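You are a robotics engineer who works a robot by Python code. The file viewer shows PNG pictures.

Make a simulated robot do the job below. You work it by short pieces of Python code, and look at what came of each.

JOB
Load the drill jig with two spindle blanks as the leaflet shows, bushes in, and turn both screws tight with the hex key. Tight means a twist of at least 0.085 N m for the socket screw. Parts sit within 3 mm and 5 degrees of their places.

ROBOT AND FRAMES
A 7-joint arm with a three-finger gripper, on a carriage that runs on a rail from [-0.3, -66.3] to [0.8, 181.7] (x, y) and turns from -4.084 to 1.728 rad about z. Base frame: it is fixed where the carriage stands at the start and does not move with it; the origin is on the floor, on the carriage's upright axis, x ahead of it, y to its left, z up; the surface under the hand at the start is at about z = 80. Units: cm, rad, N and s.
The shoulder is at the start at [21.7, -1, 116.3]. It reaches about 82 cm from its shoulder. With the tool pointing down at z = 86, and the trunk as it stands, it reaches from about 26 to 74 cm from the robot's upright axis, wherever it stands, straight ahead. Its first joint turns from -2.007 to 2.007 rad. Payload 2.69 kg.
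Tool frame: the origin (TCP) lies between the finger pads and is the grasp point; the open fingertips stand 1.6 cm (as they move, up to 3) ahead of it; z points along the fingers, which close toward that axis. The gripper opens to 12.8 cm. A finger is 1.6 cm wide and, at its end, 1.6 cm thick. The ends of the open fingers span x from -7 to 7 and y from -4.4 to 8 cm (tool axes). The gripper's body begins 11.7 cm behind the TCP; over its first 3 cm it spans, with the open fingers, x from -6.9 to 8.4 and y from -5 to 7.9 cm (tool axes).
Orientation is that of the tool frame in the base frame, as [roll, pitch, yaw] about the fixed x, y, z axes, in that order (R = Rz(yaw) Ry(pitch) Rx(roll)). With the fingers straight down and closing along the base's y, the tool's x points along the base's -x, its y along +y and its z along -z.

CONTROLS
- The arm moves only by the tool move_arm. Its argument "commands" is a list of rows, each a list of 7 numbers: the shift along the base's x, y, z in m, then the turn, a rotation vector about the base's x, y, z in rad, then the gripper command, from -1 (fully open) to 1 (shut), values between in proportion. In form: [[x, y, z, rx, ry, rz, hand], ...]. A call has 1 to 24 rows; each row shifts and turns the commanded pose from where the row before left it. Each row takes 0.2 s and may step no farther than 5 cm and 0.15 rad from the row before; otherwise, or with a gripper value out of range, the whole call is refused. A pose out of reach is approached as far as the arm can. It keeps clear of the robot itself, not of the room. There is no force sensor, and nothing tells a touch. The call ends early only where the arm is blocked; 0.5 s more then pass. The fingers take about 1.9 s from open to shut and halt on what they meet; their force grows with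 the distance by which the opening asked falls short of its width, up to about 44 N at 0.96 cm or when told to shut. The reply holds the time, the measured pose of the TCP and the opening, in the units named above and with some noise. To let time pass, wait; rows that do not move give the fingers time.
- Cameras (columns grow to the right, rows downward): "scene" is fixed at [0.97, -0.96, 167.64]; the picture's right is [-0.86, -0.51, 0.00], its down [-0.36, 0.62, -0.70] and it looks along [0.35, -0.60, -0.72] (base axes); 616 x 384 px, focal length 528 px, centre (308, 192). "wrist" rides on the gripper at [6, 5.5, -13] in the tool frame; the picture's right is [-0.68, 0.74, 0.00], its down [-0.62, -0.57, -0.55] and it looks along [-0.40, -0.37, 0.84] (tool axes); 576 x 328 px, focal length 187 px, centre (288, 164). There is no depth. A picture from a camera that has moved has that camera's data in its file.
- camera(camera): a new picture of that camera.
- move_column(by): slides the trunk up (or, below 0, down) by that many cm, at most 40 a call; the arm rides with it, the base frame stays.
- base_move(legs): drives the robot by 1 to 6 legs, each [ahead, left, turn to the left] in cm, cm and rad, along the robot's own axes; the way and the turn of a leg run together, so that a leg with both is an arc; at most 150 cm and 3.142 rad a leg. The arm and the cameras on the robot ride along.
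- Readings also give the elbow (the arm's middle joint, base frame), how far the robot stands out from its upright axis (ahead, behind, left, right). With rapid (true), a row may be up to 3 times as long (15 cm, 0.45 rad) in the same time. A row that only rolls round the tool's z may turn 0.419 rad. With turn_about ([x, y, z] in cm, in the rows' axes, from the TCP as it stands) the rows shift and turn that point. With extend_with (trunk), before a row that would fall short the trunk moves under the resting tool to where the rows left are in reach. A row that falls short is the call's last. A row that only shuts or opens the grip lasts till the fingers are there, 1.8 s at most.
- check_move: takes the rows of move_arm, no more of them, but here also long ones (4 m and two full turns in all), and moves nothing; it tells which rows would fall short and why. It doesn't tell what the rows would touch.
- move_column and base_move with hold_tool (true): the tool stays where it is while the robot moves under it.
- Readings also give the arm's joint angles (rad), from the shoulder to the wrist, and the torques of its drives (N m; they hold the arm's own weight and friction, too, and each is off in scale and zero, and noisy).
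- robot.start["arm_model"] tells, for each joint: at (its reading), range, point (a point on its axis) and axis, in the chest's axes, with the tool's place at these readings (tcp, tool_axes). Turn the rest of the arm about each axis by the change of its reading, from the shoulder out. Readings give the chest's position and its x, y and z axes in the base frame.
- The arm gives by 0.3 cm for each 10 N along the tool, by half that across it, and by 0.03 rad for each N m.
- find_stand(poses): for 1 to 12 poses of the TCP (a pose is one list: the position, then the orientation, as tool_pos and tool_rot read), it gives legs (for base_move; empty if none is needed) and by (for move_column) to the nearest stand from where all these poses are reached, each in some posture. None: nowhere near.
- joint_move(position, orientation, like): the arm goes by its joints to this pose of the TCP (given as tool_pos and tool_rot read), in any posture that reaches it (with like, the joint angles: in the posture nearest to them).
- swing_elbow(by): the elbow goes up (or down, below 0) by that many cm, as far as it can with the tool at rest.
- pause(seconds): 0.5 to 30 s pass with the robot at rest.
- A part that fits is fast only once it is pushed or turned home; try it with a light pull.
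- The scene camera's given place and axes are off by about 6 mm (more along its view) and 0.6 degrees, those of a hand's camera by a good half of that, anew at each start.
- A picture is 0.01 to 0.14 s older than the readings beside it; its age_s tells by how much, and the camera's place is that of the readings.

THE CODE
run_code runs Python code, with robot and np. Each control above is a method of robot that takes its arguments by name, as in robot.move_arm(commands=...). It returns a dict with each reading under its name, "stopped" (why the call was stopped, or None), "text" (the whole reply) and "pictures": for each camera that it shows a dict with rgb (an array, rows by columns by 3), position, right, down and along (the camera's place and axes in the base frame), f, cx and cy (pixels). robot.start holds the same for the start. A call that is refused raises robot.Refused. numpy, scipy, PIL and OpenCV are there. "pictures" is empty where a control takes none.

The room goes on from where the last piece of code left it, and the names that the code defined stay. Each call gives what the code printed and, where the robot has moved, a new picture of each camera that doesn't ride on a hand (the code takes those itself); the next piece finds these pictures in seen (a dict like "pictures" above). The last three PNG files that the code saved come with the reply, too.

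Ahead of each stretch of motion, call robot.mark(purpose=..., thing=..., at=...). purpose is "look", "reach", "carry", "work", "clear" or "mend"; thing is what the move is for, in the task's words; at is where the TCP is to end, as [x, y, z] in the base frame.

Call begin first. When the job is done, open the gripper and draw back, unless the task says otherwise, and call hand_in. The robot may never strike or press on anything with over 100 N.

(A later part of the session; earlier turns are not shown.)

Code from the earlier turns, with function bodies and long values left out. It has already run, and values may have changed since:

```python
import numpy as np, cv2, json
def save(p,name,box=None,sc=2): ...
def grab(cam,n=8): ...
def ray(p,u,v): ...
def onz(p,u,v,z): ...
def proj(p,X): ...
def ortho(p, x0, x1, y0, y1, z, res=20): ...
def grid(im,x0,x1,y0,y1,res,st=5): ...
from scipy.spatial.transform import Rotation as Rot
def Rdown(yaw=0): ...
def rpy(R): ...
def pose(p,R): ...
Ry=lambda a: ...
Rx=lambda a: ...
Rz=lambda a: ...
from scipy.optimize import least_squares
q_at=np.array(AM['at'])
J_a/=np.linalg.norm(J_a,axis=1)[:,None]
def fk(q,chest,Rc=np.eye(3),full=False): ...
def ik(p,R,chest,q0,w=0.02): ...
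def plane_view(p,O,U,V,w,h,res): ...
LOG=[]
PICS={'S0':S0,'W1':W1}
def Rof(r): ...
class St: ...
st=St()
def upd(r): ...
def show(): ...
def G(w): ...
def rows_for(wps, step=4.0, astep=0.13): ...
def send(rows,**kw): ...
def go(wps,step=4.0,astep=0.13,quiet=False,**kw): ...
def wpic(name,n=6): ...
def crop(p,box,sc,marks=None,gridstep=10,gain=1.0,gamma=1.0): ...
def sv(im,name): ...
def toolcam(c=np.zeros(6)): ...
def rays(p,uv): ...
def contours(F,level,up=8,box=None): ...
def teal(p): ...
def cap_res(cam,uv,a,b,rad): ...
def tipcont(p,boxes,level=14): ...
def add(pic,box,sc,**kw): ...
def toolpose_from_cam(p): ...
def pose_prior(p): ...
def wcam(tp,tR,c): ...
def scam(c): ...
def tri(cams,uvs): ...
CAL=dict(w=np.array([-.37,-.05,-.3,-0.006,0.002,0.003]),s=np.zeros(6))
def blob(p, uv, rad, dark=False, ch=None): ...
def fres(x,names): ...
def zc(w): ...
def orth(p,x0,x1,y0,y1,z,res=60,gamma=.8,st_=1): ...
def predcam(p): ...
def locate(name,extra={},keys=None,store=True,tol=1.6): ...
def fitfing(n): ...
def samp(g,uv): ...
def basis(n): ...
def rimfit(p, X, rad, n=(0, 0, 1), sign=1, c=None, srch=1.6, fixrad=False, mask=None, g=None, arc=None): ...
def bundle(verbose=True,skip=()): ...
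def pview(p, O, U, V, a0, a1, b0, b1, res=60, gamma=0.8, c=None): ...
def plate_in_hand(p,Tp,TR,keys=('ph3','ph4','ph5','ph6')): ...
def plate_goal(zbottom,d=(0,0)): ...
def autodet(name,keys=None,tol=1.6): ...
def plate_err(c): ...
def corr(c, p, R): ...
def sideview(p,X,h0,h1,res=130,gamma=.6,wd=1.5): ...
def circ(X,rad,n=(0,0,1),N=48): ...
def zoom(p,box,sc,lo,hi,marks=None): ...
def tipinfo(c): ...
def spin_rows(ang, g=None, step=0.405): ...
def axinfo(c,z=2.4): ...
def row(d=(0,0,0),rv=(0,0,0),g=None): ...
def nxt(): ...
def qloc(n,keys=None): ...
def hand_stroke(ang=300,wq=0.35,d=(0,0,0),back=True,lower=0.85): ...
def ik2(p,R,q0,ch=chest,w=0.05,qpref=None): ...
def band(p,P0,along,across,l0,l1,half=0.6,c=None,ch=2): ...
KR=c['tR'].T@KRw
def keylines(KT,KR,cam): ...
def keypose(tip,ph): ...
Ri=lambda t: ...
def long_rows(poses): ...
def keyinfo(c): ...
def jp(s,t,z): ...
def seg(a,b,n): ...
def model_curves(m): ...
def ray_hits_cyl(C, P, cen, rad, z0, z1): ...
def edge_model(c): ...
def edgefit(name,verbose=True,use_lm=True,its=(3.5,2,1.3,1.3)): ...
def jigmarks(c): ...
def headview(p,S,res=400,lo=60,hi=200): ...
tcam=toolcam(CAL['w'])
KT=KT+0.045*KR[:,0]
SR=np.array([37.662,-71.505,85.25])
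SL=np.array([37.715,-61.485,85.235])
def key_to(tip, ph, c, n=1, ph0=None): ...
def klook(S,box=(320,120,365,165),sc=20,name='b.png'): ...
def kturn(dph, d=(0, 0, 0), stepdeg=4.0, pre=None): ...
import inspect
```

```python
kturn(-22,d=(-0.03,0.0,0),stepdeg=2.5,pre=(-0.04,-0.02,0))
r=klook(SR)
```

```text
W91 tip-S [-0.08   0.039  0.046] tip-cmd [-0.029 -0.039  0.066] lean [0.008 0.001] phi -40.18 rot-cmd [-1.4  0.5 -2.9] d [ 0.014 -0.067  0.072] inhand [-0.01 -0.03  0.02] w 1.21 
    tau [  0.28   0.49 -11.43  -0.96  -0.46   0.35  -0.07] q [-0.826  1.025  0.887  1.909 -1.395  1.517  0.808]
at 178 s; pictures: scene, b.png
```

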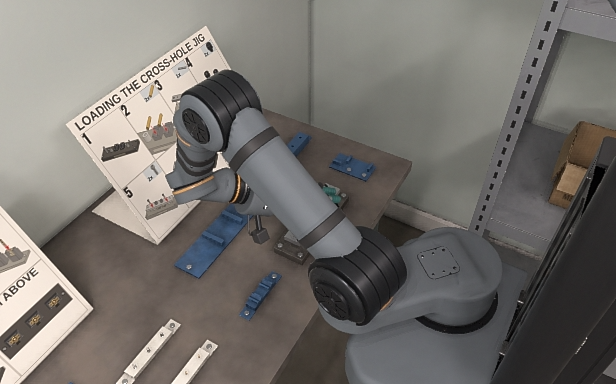

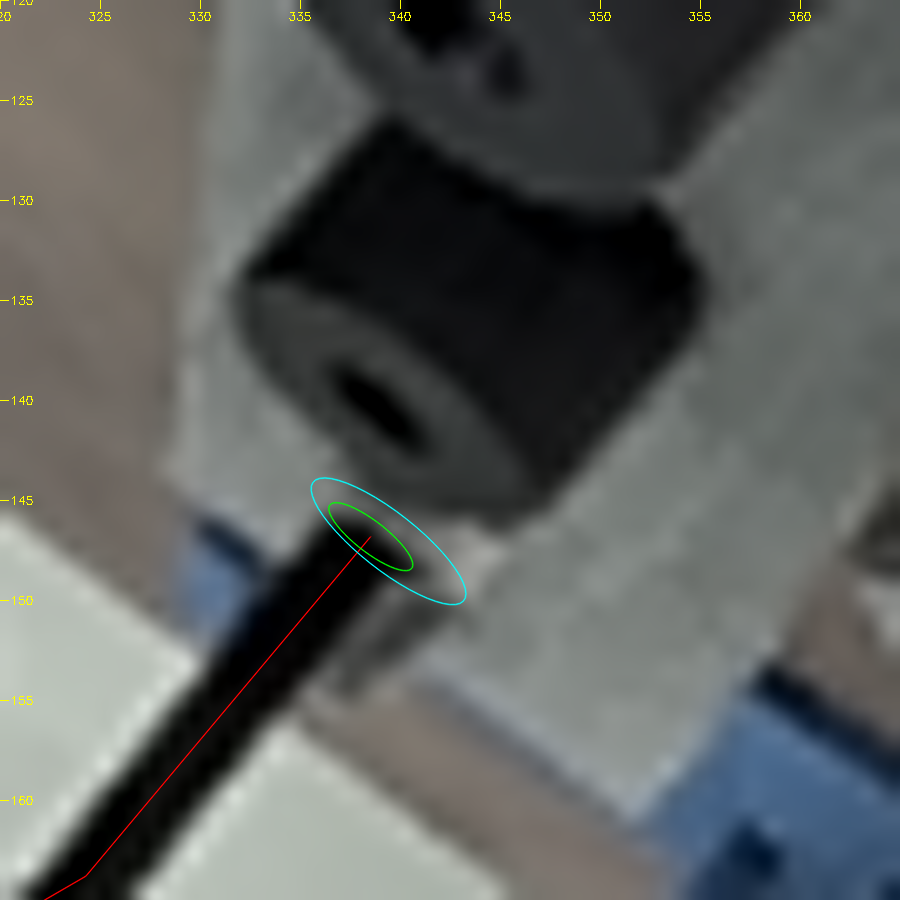

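```python
out=[]
for k,p in PICS.items():
    c=p.get('cam',p)
    for nm,S in (('L',SL),('R',SR)):
        v=S-c['position']; d=np.linalg.norm(v); uv=proj(c,S)
        z=v@c['along']
        if z>2 and 0<uv[0]<576 and 0<uv[1]<328 and d<22:
            out.append((k,nm,round(d,1),round(np.degrees(np.arcsin(-v[2]/d))),round(np.degrees(np.arctan2(v[1],v[0]))),np.round(uv).tolist(),round(p.get('w',0),1)))
print(list(PICS.keys()))
for o in out[-90:]: print(o)
```

```text
['S0', 'W1', 'W2', 'W3', 'W4', 'W5', 'W6', 'W7', 'W8', 'W9', 'W10', 'W11', 'W12', 'W13', 'W14', 'W15', 'W16', 'W17', 'W18', 'W19', 'W20', 'W21', 'W22', 'W23', 'W24', 'W25', 'W26', 'W27', 'W28', 'W29', 'W30', 'W31', 'W32', 'W33', 'W34', 'W35', 'W36', 'W37', 'W38', 'W39', 'W40', 'W41', 'W42', 'W43', 'W44', 'W45', 'W46', 'W47', 'W48', 'W49', 'W50', 'W51', 'W52', 'W53', 'W54', 'W55', 'W56', 'W57', 'W58', 'W59', 'W60', 'W61', 'W62', 'W63', 'W64', 'W65', 'W66', 'W67', 'W68', 'W69', 'W70', 'W71', 'W72', 'W73', 'W74', 'W75', 'W76', 'W77', 'W78', 'W79', 'W80', 'W81', 'W82', 'W83', 'W84', 'W85', 'W86', 'W87', 'W88', 'W89', 'W90', 'W91']
('W23', 'R', np.float64(17.7), 74, 8, [254.0, 92.0], 5.3)
('W24', 'L', np.float64(19.9), 54, 65, [323.0, 167.0], 5.3)
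('W24', 'R', np.float64(16.8), 73, 8, [251.0, 94.0], 5.3)
('W25', 'L', np.float64(19.0), 52, 65, [325.0, 174.0], 5.3)
('W25', 'R', np.float64(15.7), 72, 8, [248.0, 98.0], 5.3)
('W29', 'R', np.float64(18.7), 71, 24, [262.0, 113.0], 1.8)
('W30', 'L', np.float64(21.7), 51, 66, [327.0, 179.0], 1.8)
('W30', 'R', np.float64(17.8), 70, 24, [262.0, 115.0], 1.8)
('W31', 'L', np.float64(21.2), 49, 66, [328.0, 183.0], 1.8)
('W31', 'R', np.float64(17.2), 69, 24, [261.0, 118.0], 1.8)
('W32', 'L', np.float64(21.1), 49, 66, [328.0, 183.0], 1.8)
('W32', 'R', np.float64(17.2), 69, 24, [261.0, 118.0], 1.8)
('W33', 'L', np.float64(21.1), 49, 66, [328.0, 183.0], 2.8)
('W33', 'R', np.float64(17.1), 69, 24, [260.0, 118.0], 2.8)
('W37', 'L', np.float64(20.7), 59, 57, [305.0, 155.0], 1.8)
('W37', 'R', np.float64(18.6), 72, -11, [232.0, 82.0], 1.8)
('W38', 'L', np.float64(19.8), 58, 57, [306.0, 159.0], 1.8)
('W38', 'R', np.float64(17.7), 71, -12, [229.0, 84.0], 1.8)
('W39', 'L', np.float64(19.2), 57, 57, [306.0, 162.0], 1.8)
('W39', 'R', np.float64(17.1), 70, -12, [227.0, 86.0], 1.8)
('W40', 'L', np.float64(19.2), 57, 58, [306.0, 163.0], 2.5)
('W40', 'R', np.float64(17.0), 70, -11, [227.0, 86.0], 2.5)
('W42', 'L', np.float64(21.3), 38, 132, [551.0, 74.0], 2.5)
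('W43', 'L', np.float64(21.3), 38, 131, [550.0, 75.0], 0.8)
('W44', 'L', np.float64(19.8), 66, 45, [286.0, 133.0], 0.8)
('W44', 'R', np.float64(19.4), 69, -37, [203.0, 51.0], 0.8)
('W45', 'L', np.float64(19.0), 65, 46, [285.0, 136.0], 0.8)
('W45', 'R', np.float64(18.6), 68, -37, [198.0, 51.0], 0.8)
('W46', 'L', np.float64(18.3), 64, 46, [285.0, 140.0], 0.8)
('W46', 'R', np.float64(17.9), 67, -37, [194.0, 51.0], 0.8)
('W47', 'L', np.float64(18.0), 63, 45, [285.0, 141.0], 0.8)
('W47', 'R', np.float64(17.6), 66, -37, [192.0, 51.0], 0.8)
('W48', 'L', np.float64(18.0), 63, 45, [285.0, 141.0], 0.8)
('W48', 'R', np.float64(17.6), 66, -37, [192.0, 51.0], 0.8)
('W49', 'L', np.float64(18.1), 63, 45, [285.0, 142.0], 1.5)
('W49', 'R', np.float64(17.6), 66, -36, [192.0, 53.0], 1.5)
('W50', 'L', np.float64(18.0), 64, 45, [285.0, 141.0], 0.8)
('W50', 'R', np.float64(17.6), 66, -38, [193.0, 51.0], 0.8)
('W51', 'L', np.float64(17.9), 63, 105, [285.0, 142.0], 0.8)
('W51', 'R', np.float64(16.3), 79, -133, [329.0, 13.0], 0.8)
('W52', 'L', np.float64(18.0), 64, 45, [285.0, 141.0], 1.4)
('W52', 'R', np.float64(17.5), 66, -38, [192.0, 50.0], 1.4)
('W53', 'L', np.float64(18.0), 63, 46, [285.0, 141.0], 0.9)
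('W53', 'R', np.float64(17.5), 66, -37, [192.0, 50.0], 0.9)
('W54', 'L', np.float64(17.9), 63, 105, [285.0, 142.0], 0.9)
('W54', 'R', np.float64(16.3), 79, -133, [329.0, 13.0], 0.9)
('W55', 'L', np.float64(17.9), 63, 46, [285.0, 142.0], 1.5)
('W55', 'R', np.float64(17.4), 67, -38, [193.0, 51.0], 1.5)
('W56', 'L', np.float64(17.9), 63, 46, [285.0, 142.0], 0.8)
('W56', 'R', np.float64(17.4), 66, -38, [192.0, 50.0], 0.8)
('W57', 'L', np.float64(17.8), 63, 105, [285.0, 142.0], 0.8)
('W57', 'R', np.float64(16.2), 79, -135, [330.0, 13.0], 0.8)
('W58', 'L', np.float64(18.0), 63, 46, [285.0, 142.0], 1.4)
('W58', 'R', np.float64(17.5), 66, -37, [192.0, 51.0], 1.4)
('W59', 'L', np.float64(17.9), 63, 46, [285.0, 142.0], 0.8)
('W59', 'R', np.float64(17.5), 66, -37, [192.0, 51.0], 0.8)
('W60', 'L', np.float64(17.9), 63, 105, [285.0, 142.0], 0.8)
('W60', 'R', np.float64(16.2), 79, -132, [329.0, 13.0], 0.8)
('W61', 'L', np.float64(18.0), 63, 45, [285.0, 142.0], 1.5)
('W61', 'R', np.float64(17.6), 66, -37, [192.0, 51.0], 1.5)
('W62', 'L', np.float64(18.0), 63, 46, [285.0, 141.0], 0.8)
('W62', 'R', np.float64(17.5), 66, -37, [192.0, 51.0], 0.8)
('W63', 'L', np.float64(17.9), 63, 166, [285.0, 142.0], 0.8)
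('W63', 'R', np.float64(19.5), 55, -134, [396.0, 120.0], 0.8)
('W67', 'R', np.float64(19.7), 66, 46, [285.0, 133.0], 1.0)
('W68', 'R', np.float64(19.0), 65, 45, [285.0, 137.0], 1.0)
('W69', 'R', np.float64(17.9), 63, 45, [285.0, 142.0], 0.9)
('W70', 'R', np.float64(17.9), 63, 45, [285.0, 142.0], 0.9)
('W71', 'R', np.float64(17.8), 63, 105, [285.0, 142.0], 0.9)
('W72', 'R', np.float64(18.0), 64, 45, [286.0, 141.0], 1.4)
('W73', 'R', np.float64(17.9), 64, 45, [285.0, 141.0], 0.8)
('W74', 'R', np.float64(17.8), 63, 105, [286.0, 142.0], 0.8)
('W75', 'R', np.float64(18.0), 64, 46, [286.0, 141.0], 1.4)
('W76', 'R', np.float64(18.0), 64, 45, [285.0, 141.0], 0.8)
('W77', 'R', np.float64(17.9), 63, 106, [286.0, 141.0], 0.8)
('W78', 'R', np.float64(18.0), 64, 45, [286.0, 141.0], 1.5)
('W79', 'R', np.float64(18.0), 64, 45, [285.0, 141.0], 0.8)
('W80', 'R', np.float64(17.9), 63, 105, [285.0, 141.0], 0.8)
('W86', 'L', np.float64(11.8), 35, -85, [392.0, 97.0], 1.2)
('W86', 'R', np.float64(20.7), 19, -87, [343.0, 142.0], 1.2)
('W87', 'L', np.float64(12.7), 30, -47, [431.0, 148.0], 1.2)
('W87', 'R', np.float64(20.6), 18, -68, [339.0, 145.0], 1.2)
('W88', 'L', np.float64(12.6), 28, -47, [431.0, 152.0], 1.2)
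('W88', 'R', np.float64(20.6), 17, -68, [340.0, 147.0], 1.2)
('W89', 'L', np.float64(11.9), 31, -62, [412.0, 132.0], 1.2)
('W89', 'R', np.float64(20.6), 17, -76, [338.0, 146.0], 1.2)
('W90', 'L', np.float64(11.9), 31, -62, [412.0, 132.0], 1.2)
('W90', 'R', np.float64(20.5), 17, -76, [338.0, 146.0], 1.2)
('W91', 'L', np.float64(11.5), 32, -105, [356.0, 90.0], 1.2)
('W91', 'R', np.float64(20.6), 17, -98, [339.0, 147.0], 1.2)
at 178 s; pictures: none, as the robot has not moved
```

```python
ims=[]
for k,S in (('W78',SR),('W79',SR),('W80',SR),('W86',SL),('W90',SL),('W91',SL)):
    a=np.array(headview(PICS[k],S,res=300,lo=20,hi=200)); ims.append(a); print(a.shape)
im=np.vstack([np.hstack(ims[:3]),np.hstack(ims[3:])]); sv(im,'a.png')
sv(zoom(PICS['W91'],(330,60,390,120),15,10,200),'b.png')
sv(zoom(PICS['W91'],(0,0,576,328),2,0,230),'c.png')
```

```text
(420, 420, 3)
(420, 420, 3)
(420, 420, 3)
(420, 420, 3)
(420, 420, 3)
(420, 420, 3)
at 178 s; pictures: a.png, b.png, c.png
```

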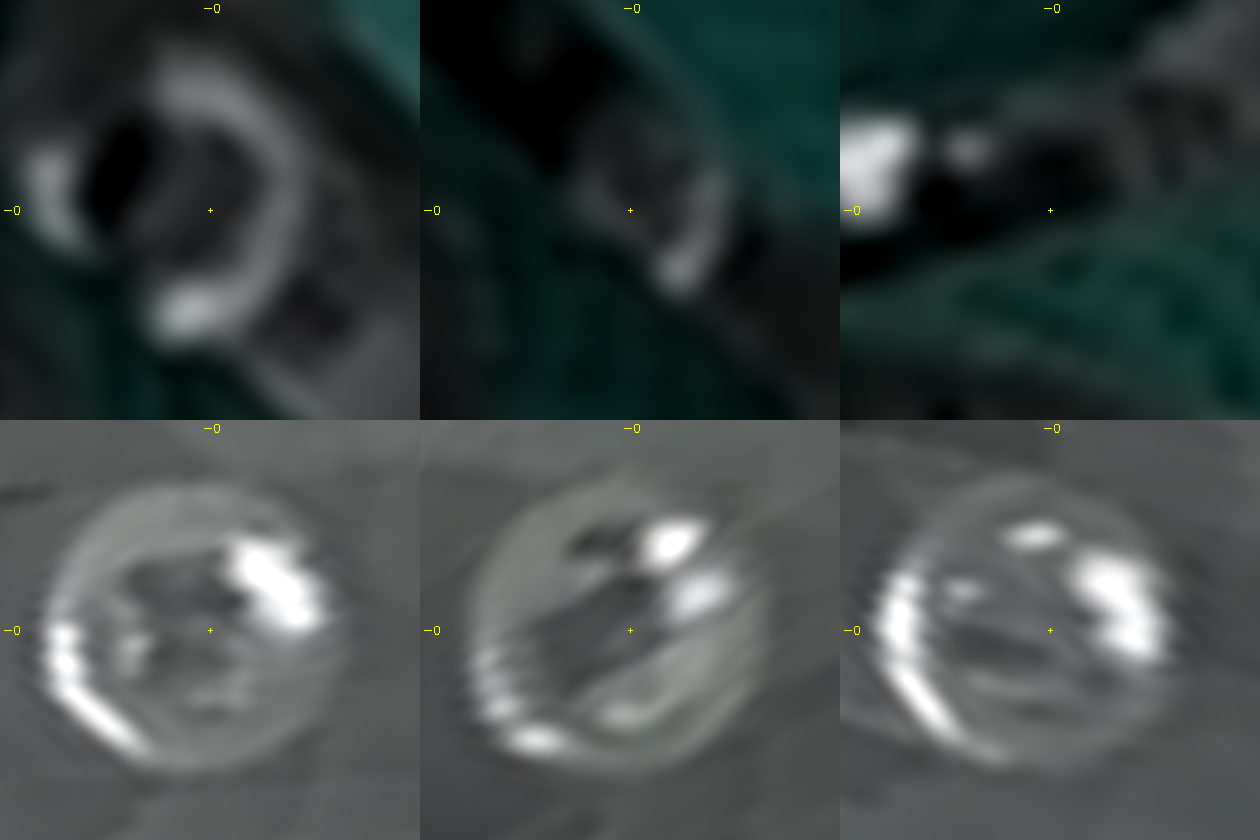

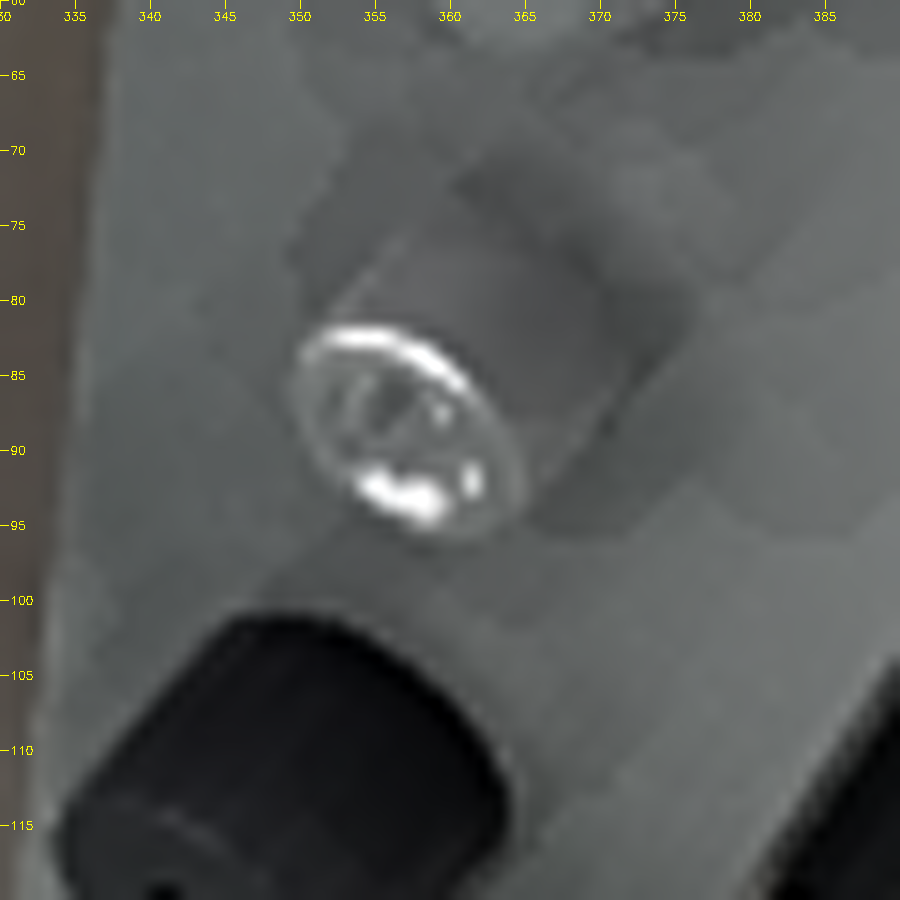

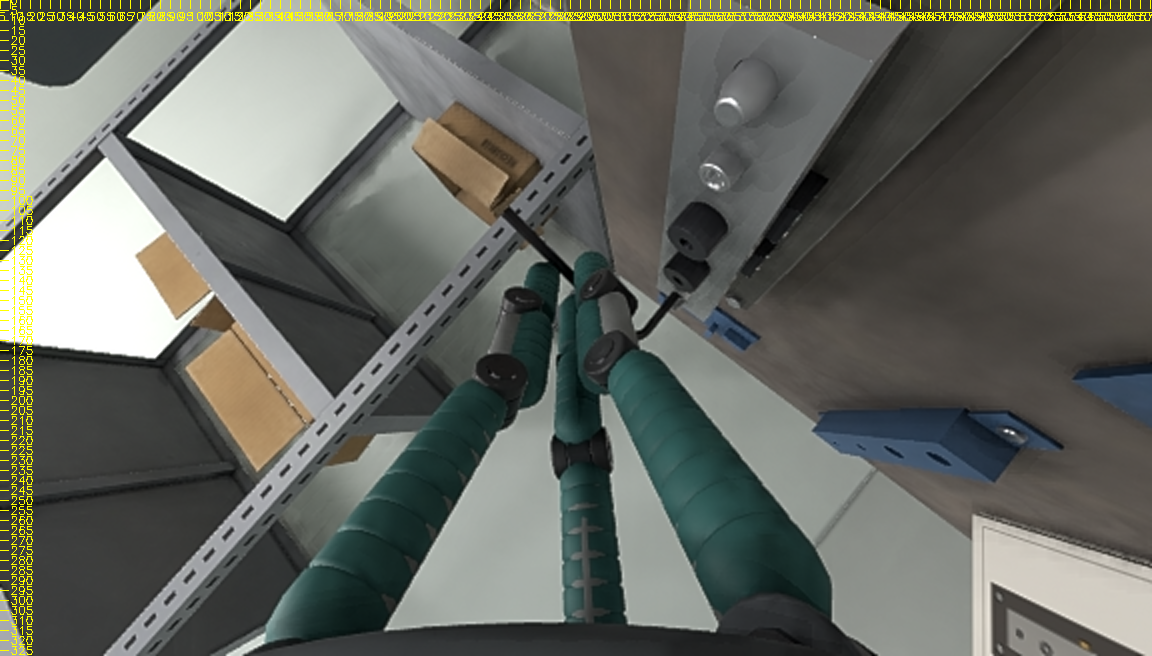

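```python
def linkR(q):
    R=np.eye(3);Rs=[];axs=[]
    for i in range(7):
        axs.append(R@J_a[i]); R=R@Rot.from_rotvec(J_a[i]*(q[i]-q_at[i])).as_matrix(); Rs.append(R)
    return Rs,axs
def gfeat(q):
    Rs,axs=linkR(q); g=np.array([0,0,-1.]); F=np.zeros((7,21))
    for i in range(7):
        for k in range(i,7):
            for j in range(3): F[i,3*k+j]=axs[i]@np.cross(Rs[k][:,j],g)
    return F
Q=np.array([l['joint angles'] for l in LOG]);T=np.array([l['joint torques'] for l in LOG]);TM=np.array([l['time_s'] for l in LOG])
dQ=np.r_[np.zeros((1,7)),np.diff(Q,axis=0)]
SG=np.zeros_like(Q)
for n in range(1,len(Q)):
    SG[n]=np.where(np.abs(dQ[n])>0.004,np.sign(dQ[n]),SG[n-1])
FF=np.array([gfeat(q) for q in Q])
N=len(Q)
def gres(x,idx):
    h=x[:21];sc=1+x[21:28];off=x[28:35];fr=x[35:42]
    return (FF[idx]@h)*sc+off+fr*SG[idx]-T[idx]
idx=np.arange(N-3)
sig=np.array([.5,.5,.5,.4,.12,.12,.12])
s=least_squares(lambda x:np.r_[(gres(x,idx)/sig).ravel(),x[21:28]/0.04,x[:21]/50],np.zeros(42),loss='cauchy');GX=s.x
print('scale',GX[21:28],'off',GX[28:35],'fric',GX[35:42],'h7',GX[18:21])
E=-gres(GX,np.arange(N)); print('mad',1.48*np.median(np.abs(E),0))
for n in range(N-16,N): print(n,TM[n],LOG[n]['tool_pos'],np.round(E[n]+GX[35:42]*SG[n],2),SG[n].astype(int))
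```

```text
scale [-0.     0.    -0.005  0.638 -0.002  0.004  0.   ] off [ 1.284  0.217  0.718  1.607 -0.095 -0.188  0.006] fric [ 0.016 -0.148 -0.02  -0.045  0.015  0.024 -0.011] h7 [ 0.019 -0.037  0.916]
mad [0.681 0.358 0.311 0.459 0.073 0.076 0.065]
78 146.1 [37.6, -71.57, 87.95] [ 0.49 -0.11 -0.23 -1.41 -0.15 -0.27  0.06] [ 1 -1 -1  1  1 -1 -1]
79 149.6 [37.73, -71.55, 88.01] [ 0.59 -0.3  -1.33 -0.62  0.04 -0.11 -0.07] [-1  1  1 -1 -1  1  1]
80 154.3 [37.63, -71.41, 88.03] [-0.47  0.17  0.44  0.17  0.06  0.02  0.02] [ 1 -1 -1  1  1 -1 -1]
81 155.3 [37.61, -71.47, 87.95] [ 0.8   0.6  -0.27 -0.92 -0.08 -0.34 -0.06] [ 1 -1 -1  1  1 -1 -1]
82 158.4 [37.64, -71.61, 87.83] [ 0.36 -0.27 -0.51 -1.62 -0.17 -0.66  0.1 ] [-1  1  1 -1 -1  1  1]
83 160.3 [37.69, -71.54, 89.17] [ 1.03 -0.99  0.4  -0.41 -0.05  0.11  0.08] [ 1 -1 -1  1 -1  1 -1]
84 164.0 [37.16, -91.59, 86.66] [-0.54  0.53 -0.28  0.13  0.03 -0.01  0.09] [ 1 -1  1 -1 -1  1 -1]
85 165.0 [37.35, -90.25, 84.03] [-0.51  0.43 -0.44 -0.08  0.04 -0.01 -0.02] [-1  1  1  1  1 -1  1]
86 166.4 [37.25, -90.02, 83.8] [-0.19 -0.19  0.19 -0.18  0.03 -0.04 -0.01] [-1  1  1  1  1 -1  1]
87 167.3 [37.25, -90.0, 83.83] [ 0.41 -0.36  0.15 -0.34 -0.09 -0.2   0.03] [-1  1  1  1  1 -1  1]
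88 168.5 [37.23, -90.17, 85.34] [ 0.71 -0.61  0.54 -0.29 -0.09  0.13 -0.06] [ 1 -1 -1  1 -1  1 -1]
89 172.2 [34.59, -67.32, 90.67] [ 0.79  0.11 -0.1   0.27  0.05 -0.03 -0.14] [-1  1 -1  1 -1 -1  1]
90 173.4 [33.45, -68.57, 89.98] [-0.27  0.53 -0.41 -0.13  0.04  0.08  0.09] [-1  1 -1  1 -1 -1  1]
91 174.3 [33.32, -68.59, 89.96] [ 0.34 -0.85  0.75 -0.18 -0.1  -0.72 -0.23] [-1  1  1 -1 -1  1 -1]
92 175.7 [33.85, -68.0, 89.98] [-1.06 -0.48  1.08  0.73  0.04 -0.45 -0.11] [ 1 -1  1 -1  1  1 -1]
93 178.0 [35.41, -66.79, 90.0] [-1.    0.27  0.33  0.23  0.01 -0.37 -0.06] [ 1 -1  1 -1  1  1 -1]
at 178 s; pictures: none, as the robot has not moved
```

```python
rs=[robot.camera(camera='wrist') for i in range(30)]
print(rs[0].keys())
TT=np.array([r['joint torques'] for r in rs]); print(TT.mean(0),TT.std(0)); print([r['time_s'] for r in rs][::10])
PP=np.array([r['tool_pos']+r['tool_rot'] for r in rs]); print(PP.mean(0),PP.std(0), st.cp, rpy(st.cR))
QQ=np.array([r['joint angles'] for r in rs]); print(QQ.mean(0),QQ.std(0))
for n in range(N): print(n,TM[n],LOG[n]['tool_pos'],LOG[n]['grip_width'],np.round(T[n],2))
```

```text
dict_keys(['stopped', 'text', 'taken', 'pictures'])
Traceback (most recent call last):
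  File "code90", line 3, in <module>
    TT=np.array([r['joint torques'] for r in rs]); print(TT.mean(0),TT.std(0)); print([r['time_s'] for r in rs][::10])
                 ~^^^^^^^^^^^^^^^^^
KeyError: 'joint torques'
at 178 s; pictures: none, as the robot has not moved
```

```python
print(rs[0]['text'], rs[0]['taken'])
for n in range(N): print(n,TM[n],LOG[n]['tool_pos'],LOG[n]['grip_width'],np.round(T[n],2))
GM=[]
for i in range(7):
    A=np.c_[FF[:N-3,i,3*i:],np.ones(N-3),SG[:N-3,i]]; b=T[:N-3,i]; sg_=[.4,.4,.3,.3,.07,.07,.07][i]
    s=least_squares(lambda x:np.r_[(A@x-b)/sg_,x/100],np.linalg.lstsq(A,b,rcond=1e-4)[0],loss='cauchy'); GM.append(s.x)
    print(i,np.round(s.x,2),'mad',1.48*np.median(np.abs(A@s.x-b)))
```

```text
.4  -8.64 -2.11  0.    0.11 -0.08]
7 16.5 [37.95, -48.34, 84.74] 1.48 [ 1.83  0.41 -9.01 -2.75 -0.07 -0.07 -0.04]
8 17.9 [37.91, -48.45, 85.56] 1.48 [ 2.13 -0.44 -8.21 -2.75 -0.12  0.01 -0.13]
9 20.5 [37.14, -68.78, 87.28] 1.48 [  1.1   -0.28 -10.22  -3.78  -0.14  -0.05   0.1 ]
10 21.4 [37.3, -68.99, 86.4] 1.48 [  0.62   0.47 -10.74  -3.12  -0.09  -0.06   0.03]
11 22.0 [37.28, -68.96, 86.42] 2.35 [  1.26   0.1  -10.77  -3.4   -0.08  -0.03  -0.04]
12 24.7 [37.78, -44.68, 84.74] 2.65 [ 0.94  0.11 -8.47 -2.72  0.05 -0.1  -0.05]
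13 26.0 [37.94, -44.63, 84.61] 1.48 [ 2.69  0.81 -9.04 -2.93 -0.2  -0.3  -0.02]
14 27.0 [37.87, -44.79, 85.86] 1.48 [ 1.64  0.51 -8.58 -2.81 -0.06 -0.02 -0.04]
15 29.6 [37.3, -65.3, 87.11] 1.48 [ 1.42  0.15 -9.44 -3.29  0.08  0.06 -0.05]
16 30.6 [37.37, -65.43, 86.38] 1.48 [ 1.1   0.04 -9.66 -3.05 -0.12 -0.13  0.02]
17 31.2 [37.39, -65.47, 86.36] 2.14 [ 1.79  0.11 -9.19 -3.15 -0.12  0.07 -0.03]
18 33.5 [46.14, -43.38, 88.27] 7.19 [  0.95   0.71 -10.25  -4.11  -0.03  -0.13  -0.07]
19 34.7 [45.86, -43.32, 83.6] 7.19 [  0.75  -0.64 -10.29  -3.84  -0.06  -0.13   0.06]
20 35.8 [45.87, -43.32, 83.61] 5.27 [  1.54   0.01 -10.61  -3.48   0.    -0.09   0.07]
21 36.9 [45.79, -43.3, 85.16] 5.27 [  1.82  -0.56 -11.46  -5.05  -0.1   -0.07   0.  ]
22 41.5 [38.52, -66.4, 89.56] 5.27 [ 1.28 -0.08 -9.88 -4.71 -0.15  0.08 -0.02]
23 42.3 [38.59, -66.44, 88.85] 5.27 [  0.66   0.09 -10.    -4.21   0.05  -0.1    0.01]
24 43.6 [38.57, -66.35, 87.99] 5.27 [ 1.11  0.29 -9.88 -4.17 -0.02 -0.06 -0.06]
25 44.8 [38.44, -66.44, 86.92] 5.27 [ 2.81  0.55 -8.22 -2.8  -0.24  0.08 -0.12]
26 45.6 [38.48, -66.42, 86.87] 6.43 [ 1.14  0.18 -9.33 -3.44 -0.05 -0.02  0.07]
27 47.5 [49.04, -56.17, 87.33] 3.58 [  1.14   0.8  -10.67  -3.92  -0.04  -0.05  -0.04]
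28 48.5 [49.02, -56.29, 84.49] 2.69 [  0.84  -0.16 -11.05  -3.51  -0.06  -0.1    0.01]
29 49.8 [49.07, -56.05, 84.37] 1.76 [  1.23  -0.08 -10.6   -3.19  -0.11  -0.04   0.08]
30 52.5 [37.56, -68.38, 89.4] 1.76 [ 1.23 -0.09 -8.41 -3.92 -0.13  0.02  0.02]
31 53.6 [37.7, -68.52, 88.53] 1.76 [ 1.05 -0.01 -8.76 -4.34 -0.07 -0.01  0.07]
32 54.4 [37.72, -68.42, 87.87] 1.76 [ 1.72 -0.32 -8.12 -2.82 -0.15 -0.13  0.07]
33 54.9 [37.72, -68.41, 87.87] 1.76 [ 1.87 -0.08 -6.38 -2.   -0.07 -0.13 -0.01]
34 55.6 [37.57, -68.42, 87.81] 2.76 [ 1.03  0.08 -9.08 -3.05 -0.04 -0.11 -0.02]
35 57.9 [60.11, -73.75, 87.17] 2.73 [  0.97   0.26 -14.09  -5.15  -0.01  -0.03  -0.02]
36 58.9 [60.06, -73.95, 84.31] 2.77 [  0.58   0.62 -14.41  -4.86  -0.03  -0.1    0.03]
37 60.2 [60.05, -73.95, 84.3] 1.76 [  1.36  -0.04 -14.13  -5.79  -0.13  -0.04  -0.03]
38 63.3 [37.54, -64.63, 89.66] 1.76 [ 0.68  0.01 -7.65 -3.38  0.05 -0.14  0.08]
39 64.4 [37.62, -64.66, 88.6] 1.76 [ 1.46  0.09 -8.07 -2.98  0.02  0.02  0.01]
40 65.4 [37.7, -64.73, 87.92] 1.76 [ 1.43  0.45 -5.72 -1.61 -0.09 -0.17  0.09]
41 66.2 [37.72, -64.75, 87.91] 2.45 [ 1.92  0.18 -8.6  -3.16 -0.04 -0.07  0.03]
42 68.1 [54.58, -68.29, 87.16] 2.45 [  0.45   0.72 -12.56  -4.71   0.04  -0.01  -0.07]
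43 69.0 [54.5, -68.22, 84.8] 2.45 [  0.88   0.27 -12.89  -4.39  -0.05  -0.14  -0.01]
44 70.3 [54.41, -68.35, 84.9] 0.83 [  1.37  -0.29 -12.4   -4.64  -0.05   0.03   0.02]
45 72.9 [37.7, -61.54, 89.86] 0.83 [ 0.99  0.03 -7.11 -3.51 -0.05 -0.1   0.05]
46 73.9 [37.67, -61.52, 89.12] 0.83 [ 0.66  0.23 -7.79 -3.46 -0.03 -0.1  -0.01]
47 75.1 [37.75, -61.54, 88.42] 0.83 [ 1.38  0.19 -7.93 -2.9  -0.05 -0.05  0.03]
48 76.1 [37.66, -61.5, 88.02] 0.83 [ 2.17 -0.23 -8.28 -2.76 -0.21  0.07  0.11]
49 76.4 [37.65, -61.5, 88.01] 0.83 [ 3.4   1.43 -7.03 -1.96 -0.42 -0.12 -0.05]
50 77.1 [37.67, -61.63, 87.98] 1.48 [ 1.01 -0.16 -7.73 -3.35 -0.14  0.01  0.06]
51 78.4 [37.69, -61.53, 87.95] 0.84 [ 3.32  1.27 -7.71 -2.11 -0.34 -0.1  -0.05]
52 81.5 [37.77, -61.47, 87.81] 0.84 [ 0.96 -0.05 -9.22 -3.79 -0.14  0.02  0.01]
53 85.4 [37.77, -61.43, 87.85] 1.45 [ 0.62  0.5  -8.3  -2.97 -0.05 -0.07  0.08]
54 86.4 [37.77, -61.48, 87.85] 0.86 [ 1.98  0.63 -8.08 -3.49 -0.34 -0.21  0.02]
55 89.4 [37.77, -61.47, 87.77] 0.86 [ 2.43  1.39 -9.36 -3.72 -0.6  -0.01  0.09]
56 93.5 [37.78, -61.51, 87.78] 1.48 [ 0.71  0.72 -8.21 -2.86 -0.05 -0.04 -0.05]
57 94.5 [37.78, -61.47, 87.76] 0.83 [ 1.97  0.33 -8.12 -3.86 -0.12 -0.14 -0.09]
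58 98.2 [37.65, -61.58, 87.78] 0.83 [  1.75  -0.23 -11.04  -5.24  -0.04  -0.07  -0.1 ]
59 102.9 [37.75, -61.48, 87.86] 1.44 [ 0.83  0.08 -7.73 -2.97  0.04 -0.02  0.11]
60 103.9 [37.75, -61.45, 87.84] 0.83 [ 1.51  0.44 -7.74 -3.9  -0.13 -0.17 -0.02]
61 106.9 [37.67, -61.49, 87.86] 0.83 [ 2.57  0.41 -9.74 -4.17 -0.44 -0.02  0.03]
62 111.0 [37.61, -61.39, 88.02] 1.49 [ 0.81  0.03 -7.84 -3.13 -0.05 -0.08  0.07]
63 112.0 [37.89, -61.48, 87.89] 0.84 [ 1.69  0.48 -7.41 -2.45 -0.23  0.15  0.01]
64 114.8 [37.76, -61.45, 87.96] 0.84 [ 2.47  1.25 -9.14 -3.93 -0.18 -0.02 -0.09]
65 115.9 [37.75, -61.46, 89.1] 1.49 [ 1.49 -0.47 -8.51 -4.57 -0.1  -0.07  0.06]
66 119.5 [49.83, -89.52, 87.44] 2.17 [  1.6   -0.17 -13.71  -5.5   -0.1    0.05  -0.08]
67 120.4 [49.58, -89.59, 84.74] 2.17 [  0.8    0.8  -14.37  -4.66   0.02  -0.07   0.06]
68 121.8 [49.56, -89.58, 84.74] 0.97 [  1.35   0.06 -13.89  -5.3   -0.04  -0.05  -0.05]
69 126.0 [37.66, -71.47, 89.96] 0.97 [ 1.03 -0.08 -7.52 -3.57 -0.12  0.    0.  ]
70 127.1 [37.59, -71.6, 88.98] 0.97 [ 1.13  0.25 -7.54 -2.72  0.   -0.08  0.04]
71 128.5 [37.63, -71.44, 87.82] 0.92 [ 2.9   0.66 -8.   -3.5  -0.21 -0.31 -0.02]
72 128.8 [37.63, -71.44, 87.82] 0.92 [ 0.96  0.48 -7.37 -2.9  -0.16 -0.14  0.05]
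73 131.9 [37.73, -71.45, 87.84] 0.92 [  1.46  -0.13 -10.02  -4.25  -0.07  -0.08   0.  ]
74 136.0 [37.66, -71.55, 87.92] 1.43 [ 0.92  0.54 -8.16 -2.67 -0.1  -0.14  0.05]
75 136.9 [37.65, -71.5, 87.88] 0.85 [ 2.37  0.1  -7.94 -4.85 -0.14 -0.52 -0.01]
76 140.6 [37.71, -71.41, 87.71] 0.85 [  1.61  -0.45 -12.04  -5.21  -0.06  -0.09  -0.05]
77 145.1 [37.69, -71.5, 88.01] 1.43 [ 1.    0.49 -7.98 -2.97  0.   -0.05  0.01]
78 146.1 [37.6, -71.57, 87.95] 0.84 [ 1.77  0.11 -8.09 -4.53 -0.26 -0.33  0.07]
79 149.6 [37.73, -71.55, 88.01] 0.84 [  1.87  -0.08 -11.31  -4.55  -0.05  -0.2   -0.06]
80 154.3 [37.63, -71.41, 88.03] 1.47 [ 0.81  0.39 -7.46 -2.98 -0.05 -0.04  0.03]
81 155.3 [37.61, -71.47, 87.95] 0.83 [ 2.08  0.82 -8.18 -4.06 -0.18 -0.4  -0.05]
82 158.4 [37.64, -71.61, 87.83] 0.83 [  1.64  -0.05 -10.52  -5.55  -0.26  -0.74   0.11]
83 160.3 [37.69, -71.54, 89.17] 1.49 [ 2.31 -0.77 -8.92 -4.47 -0.1   0.03  0.09]
84 164.0 [37.16, -91.59, 86.66] 1.97 [  0.74   0.75 -14.19  -4.03   0.28   0.6    0.1 ]
85 165.0 [37.35, -90.25, 84.03] 1.97 [  0.77   0.65 -14.23  -3.94   0.25   0.6   -0.01]
86 166.4 [37.25, -90.02, 83.8] 1.42 [  1.09   0.03 -13.59  -4.     0.24   0.57   0.  ]
87 167.3 [37.25, -90.0, 83.83] 1.21 [  1.69  -0.14 -13.62  -4.16   0.12   0.41   0.04]
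88 168.5 [37.23, -90.17, 85.34] 1.21 [  1.99  -0.39 -13.16  -4.23   0.13   0.74  -0.05]
89 172.2 [34.59, -67.32, 90.67] 1.21 [  2.07   0.33 -10.9   -0.23  -0.28   0.83  -0.15]
90 173.4 [33.45, -68.57, 89.98] 1.21 [  1.01   0.75 -10.28   0.31   0.03   1.11   0.08]
91 174.3 [33.32, -68.59, 89.96] 1.21 [ 1.62 -0.63 -9.48  0.02 -0.15  0.3  -0.24]
92 175.7 [33.85, -68.0, 89.98] 1.21 [ 0.22 -0.26 -9.61  0.42 -0.18  0.5  -0.12]
93 178.0 [35.41, -66.79, 90.0] 1.21 [  0.28   0.49 -11.43  -0.96  -0.46   0.35  -0.07]
0 [0.   0.   0.   0.   0.   0.   0.   0.   0.   0.   0.   0.   0.   0.   0.   0.   0.   0.   0.   0.   0.   1.26 0.02] mad 0.66460488390811
1 [ 0.    0.    0.    0.    0.    0.    0.    0.    0.    0.    0.    0.    0.    0.    0.    0.    0.    0.    0.22 -0.16] mad 0.3481615807550394
2 [-6.25  1.14 -9.14  0.45 -0.09  5.69 -4.7   1.28 -4.81  5.95 -0.8   1.64  0.07  0.02  1.64 -6.22 -0.05] mad 0.2756728246989943
3 [-17.98   3.17 -27.36   7.47  -1.29  26.15 -23.2   -0.4   -0.5   -0.05  -0.43  -0.5   27.78  -0.03] mad 0.27510821170447863
4 [-0.24 -0.31 -0.35  0.2   0.21  0.8   0.02  0.    0.8  -0.08  0.02] mad 0.07260158714811682
5 [ 0.41  0.24  0.73  0.02 -0.    0.73 -0.24  0.02] mad 0.0670364795869253
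6 [ 0.04  0.24  0.    0.01 -0.01] mad 0.06051480973724442
at 178 s; pictures: none, as the robot has not moved
```

```python
free=[n for n in range(N) if (LOG[n]['grip_width']>2.0 or n in (8,9,14,15,21,22,23,30,31,38,39,45,46,50,53,56,59,62,65,69,70,74,77,80,83,84,85,88,89,90))]
idx=np.array(free)
def gres(x,idx):
    h=x[:21];sc=1+x[21:28];off=x[28:35]
    return (FF[idx]@h)*sc+off-T[idx]
sig=np.array([.35,.35,.35,.35,.07,.07,.07])
s=least_squares(lambda x:np.r_[(gres(x,idx)/sig).ravel(),x[21:28]/0.03,x[:21]/np.r_[[30]*12,[3]*9]],np.zeros(35));GX=s.x
print('scale',GX[21:28],'off',GX[28:35],'h',GX[12:21],'rms',gres(GX,idx).std(0))
def wrench(q,tau,chest,show=True):
    e=(tau-GX[28:35])/(1+GX[21:28])-gfeat(q)@GX[:21]
    p,R,pts,axs=fk(q,chest,full=True); t=p+R@KT
    J=np.array([np.r_[np.cross(a,(t-pt)/100),a] for a,pt in zip(axs,pts)])   # tau = -J w, w on the key at its tip
    pr=np.array([8,8,8,.03,.03,.5]); A=np.vstack([-J/sig[:,None],np.diag(1/pr)]); b=np.r_[e/sig,np.zeros(6)]
    w=np.linalg.lstsq(A,b,rcond=None)[0]; sd=np.sqrt(np.diag(np.linalg.inv(A.T@A)))
    if show: print('    force on key',np.round(w[:3],1),'Mz %.3f'%w[5],'+-',np.round(sd[[0,1,2,5]],2),'res',np.round(e,2))
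    return w
for n in range(N-6,N): wrench(Q[n],T[n],np.array(LOG[n]['chest position']))
def kw(): return wrench(st.q,st.tau,np.array(st.r['chest position']))
kturn(-25,stepdeg=2.5,pre=(0.07,-0.04,-0.04))
r=klook(SR);kw()
```

```text
scale [-0.    -0.    -0.047  0.048 -0.009  0.003  0.   ] off [ 1.185  0.152  4.38   2.174 -0.046 -0.221  0.006] h [-0.072 -0.169  0.071  0.303  0.085  0.783  0.022 -0.012  0.783] rms [0.497 0.385 0.427 0.425 0.066 0.06  0.061]
    force on key [ 0.6 -0.5  0.1] Mz 0.012 +- [0.31 0.41 0.64 0.07] res [ 0.81 -0.54  0.75 -0.15 -0.12  0.11 -0.07]
    force on key [1.1 1.  0.9] Mz -0.179 +- [0.46 0.66 0.53 0.12] res [ 0.89  0.18 -0.41  0.9   0.04 -0.06 -0.14]
    force on key [-0.3 -0.4 -0.6] Mz 0.086 +- [0.44 0.86 0.6  0.12] res [-0.17  0.6  -1.11  0.41 -0.02  0.03  0.09]
    force on key [-0.1 -0.4  2.5] Mz -0.125 +- [0.44 0.84 0.59 0.12] res [ 0.44 -0.78  0.15  0.34 -0.15 -0.76 -0.23]
    force on key [ 0.5 -1.9  0.9] Mz -0.218 +- [0.44 0.76 0.55 0.12] res [-0.96 -0.41  0.69  1.25  0.   -0.48 -0.11]
    force on key [ 0.1 -0.3  1.4] Mz -0.172 +- [0.5  0.57 0.5  0.12] res [-0.9   0.34  0.2   0.85  0.02 -0.39 -0.06]
W92 tip-S [0.023 0.096 0.064] tip-cmd [0.004 0.058 0.125] lean [-0.007 -0.   ] phi -64.89 rot-cmd [ -3.  -13.5   2.2] d [0.012 0.019 0.096] inhand [-0.01 -0.04 -0.  ] w 1.21 
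    tau [  1.97  -0.52 -12.56  -3.06  -0.7   -0.02  -0.19] q [-0.536  0.81   1.019  1.524 -1.23   1.897  0.585]
    force on key [-0.2  0.8  1.8] Mz -0.158 +- [0.61 0.42 0.51 0.12] res [ 0.79 -0.67  0.34 -0.34 -0.17 -0.52 -0.18]
at 181 s; pictures: scene, b.png
```

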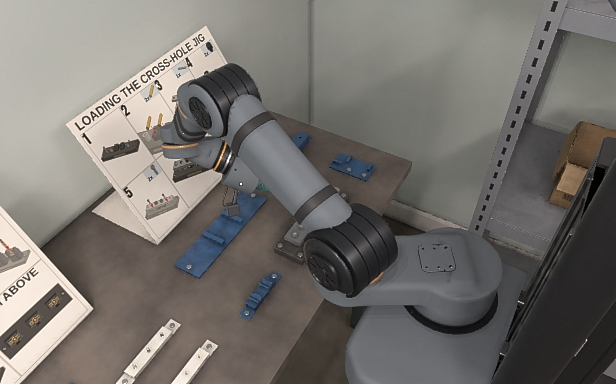

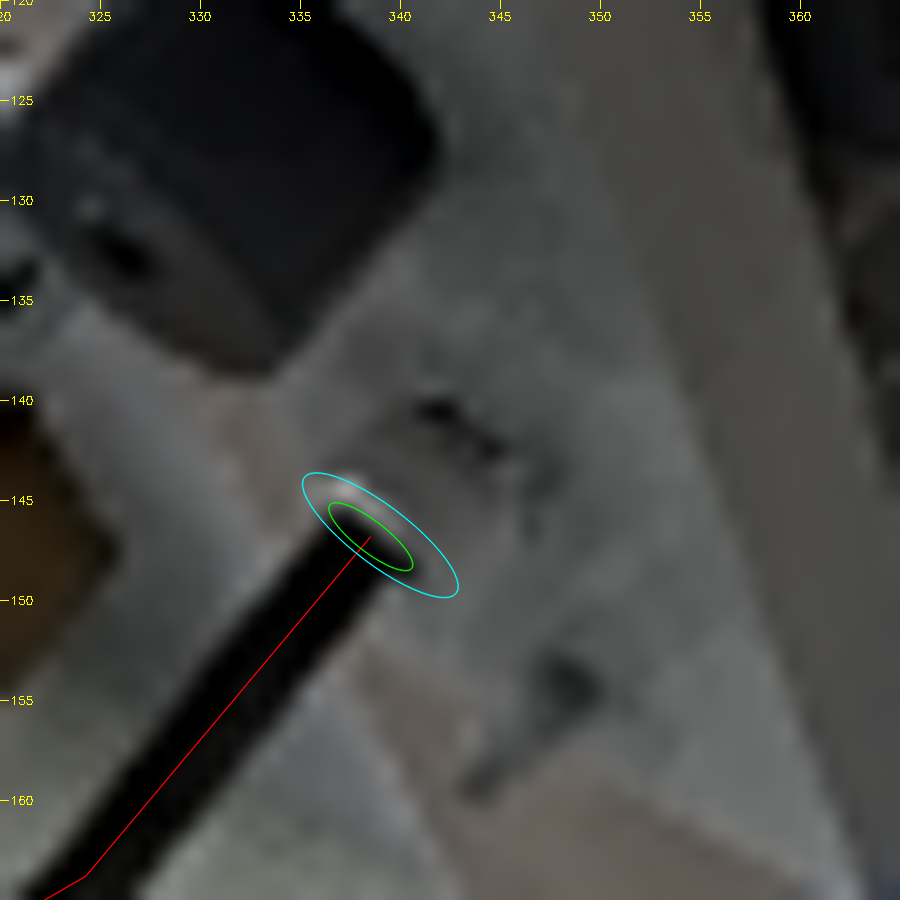

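```python
kturn(-30,d=(0,0,-0.06),stepdeg=3,pre=(-0.02,-0.05,-0.15))
r=klook(SR);kw()
```

```text
W93 tip-S [-0.094  0.093 -0.063] tip-cmd [-0.093  0.105  0.208] lean [0.01  0.003] phi -95.08 rot-cmd [-9.8  6.  -1.1] d [-0.064 -0.074  0.123] inhand [-0.12 -0.12 -0.07] w 1.21 
    tau [  2.78  -0.09 -12.81  -3.75  -0.26  -0.53  -0.42] q [-0.113  0.513  1.187  1.126 -1.223  2.423  0.405]
    force on key [0.7 1.2 4.9] Mz -0.153 +- [0.75 0.35 0.61 0.12] res [ 1.6  -0.24  0.92 -0.46 -0.02 -0.81 -0.41]
at 183 s; pictures: scene, b.png
```

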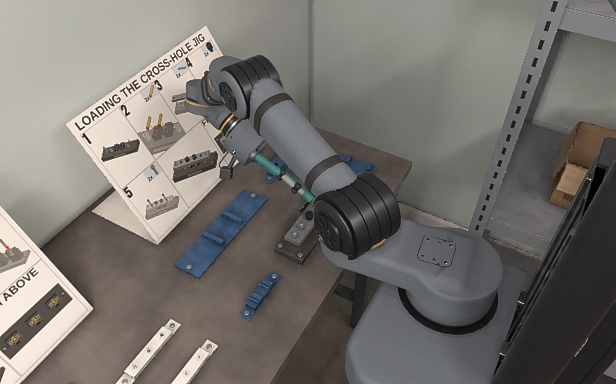

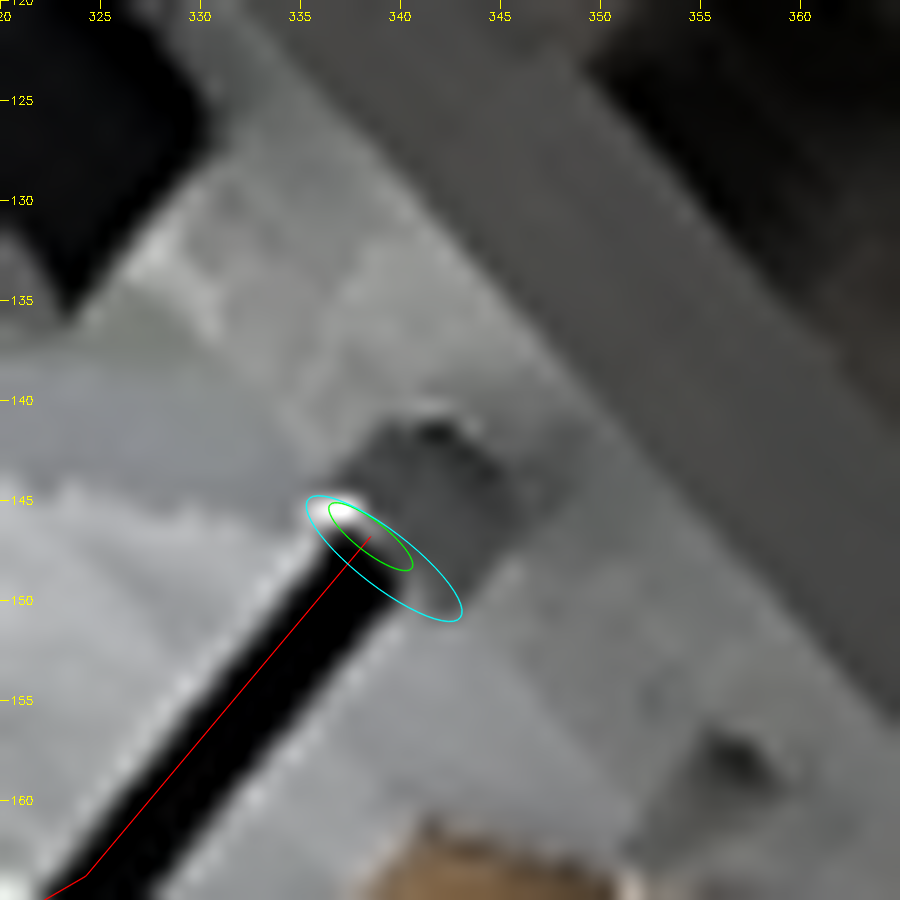

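```python
S93=grab('scene',24); 
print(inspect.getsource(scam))
sc_=scam(S93,CAL['s']) if 's' in CAL else S93
print(CAL.keys())
uv=proj(sc_,SR); print(uv)
box=(int(uv[0])-30,int(uv[1])-35,int(uv[0])+30,int(uv[1])+25)
c=PICS['W93']['cam']
pts=[c['tp']+c['tR']@(KT+KR@np.array(v)) for v in([0,0,0],[0,0,2.36],[.26,0,3],[.9,0,3.26],[9.2,0,3.26])]
sv(zoom(S93,box,15,0,170,[(proj(sc_,np.array(pts)),(255,0,0),'l'),(proj(sc_,circ(SR,.5)),(0,255,255),'l')]),'a.png')
ims=[np.array(zoom(PICS[k],(245,95,350,180),6,0,200,keylines(KT,KR,tcam))) for k in('W87','W92','W93','W91')]
sv(np.vstack([np.hstack(ims[:2]),np.hstack(ims[2:])]),'b.png')
```

```text
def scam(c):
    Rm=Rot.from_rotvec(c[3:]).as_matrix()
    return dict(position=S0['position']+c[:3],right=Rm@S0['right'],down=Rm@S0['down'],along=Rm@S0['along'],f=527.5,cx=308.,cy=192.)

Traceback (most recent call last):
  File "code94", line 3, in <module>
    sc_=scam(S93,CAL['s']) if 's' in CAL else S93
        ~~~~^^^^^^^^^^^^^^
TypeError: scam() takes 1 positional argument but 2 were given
at 183 s; pictures: none, as the robot has not moved
```

```python
sc_=scam(CAL['s'])
uv=proj(sc_,SR); print(uv)
box=(int(uv[0])-30,int(uv[1])-35,int(uv[0])+30,int(uv[1])+25)
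c=PICS['W93']['cam']
pts=[c['tp']+c['tR']@(KT+KR@np.array(v)) for v in([0,0,0],[0,0,2.36],[.26,0,3],[.9,0,3.26],[9.2,0,3.26])]
sv(zoom(S93,box,15,0,170,[(proj(sc_,np.array(pts)),(255,0,0),'l'),(proj(sc_,circ(SR,.5)),(0,255,255),'l')]),'a.png')
ims=[np.array(zoom(PICS[k],(245,95,350,180),6,0,200,keylines(KT,KR,tcam))) for k in('W87','W92','W93','W91')]
sv(np.vstack([np.hstack(ims[:2]),np.hstack(ims[2:])]),'b.png')
```

```text
[324.667 194.383]
at 183 s; pictures: a.png, b.png
```

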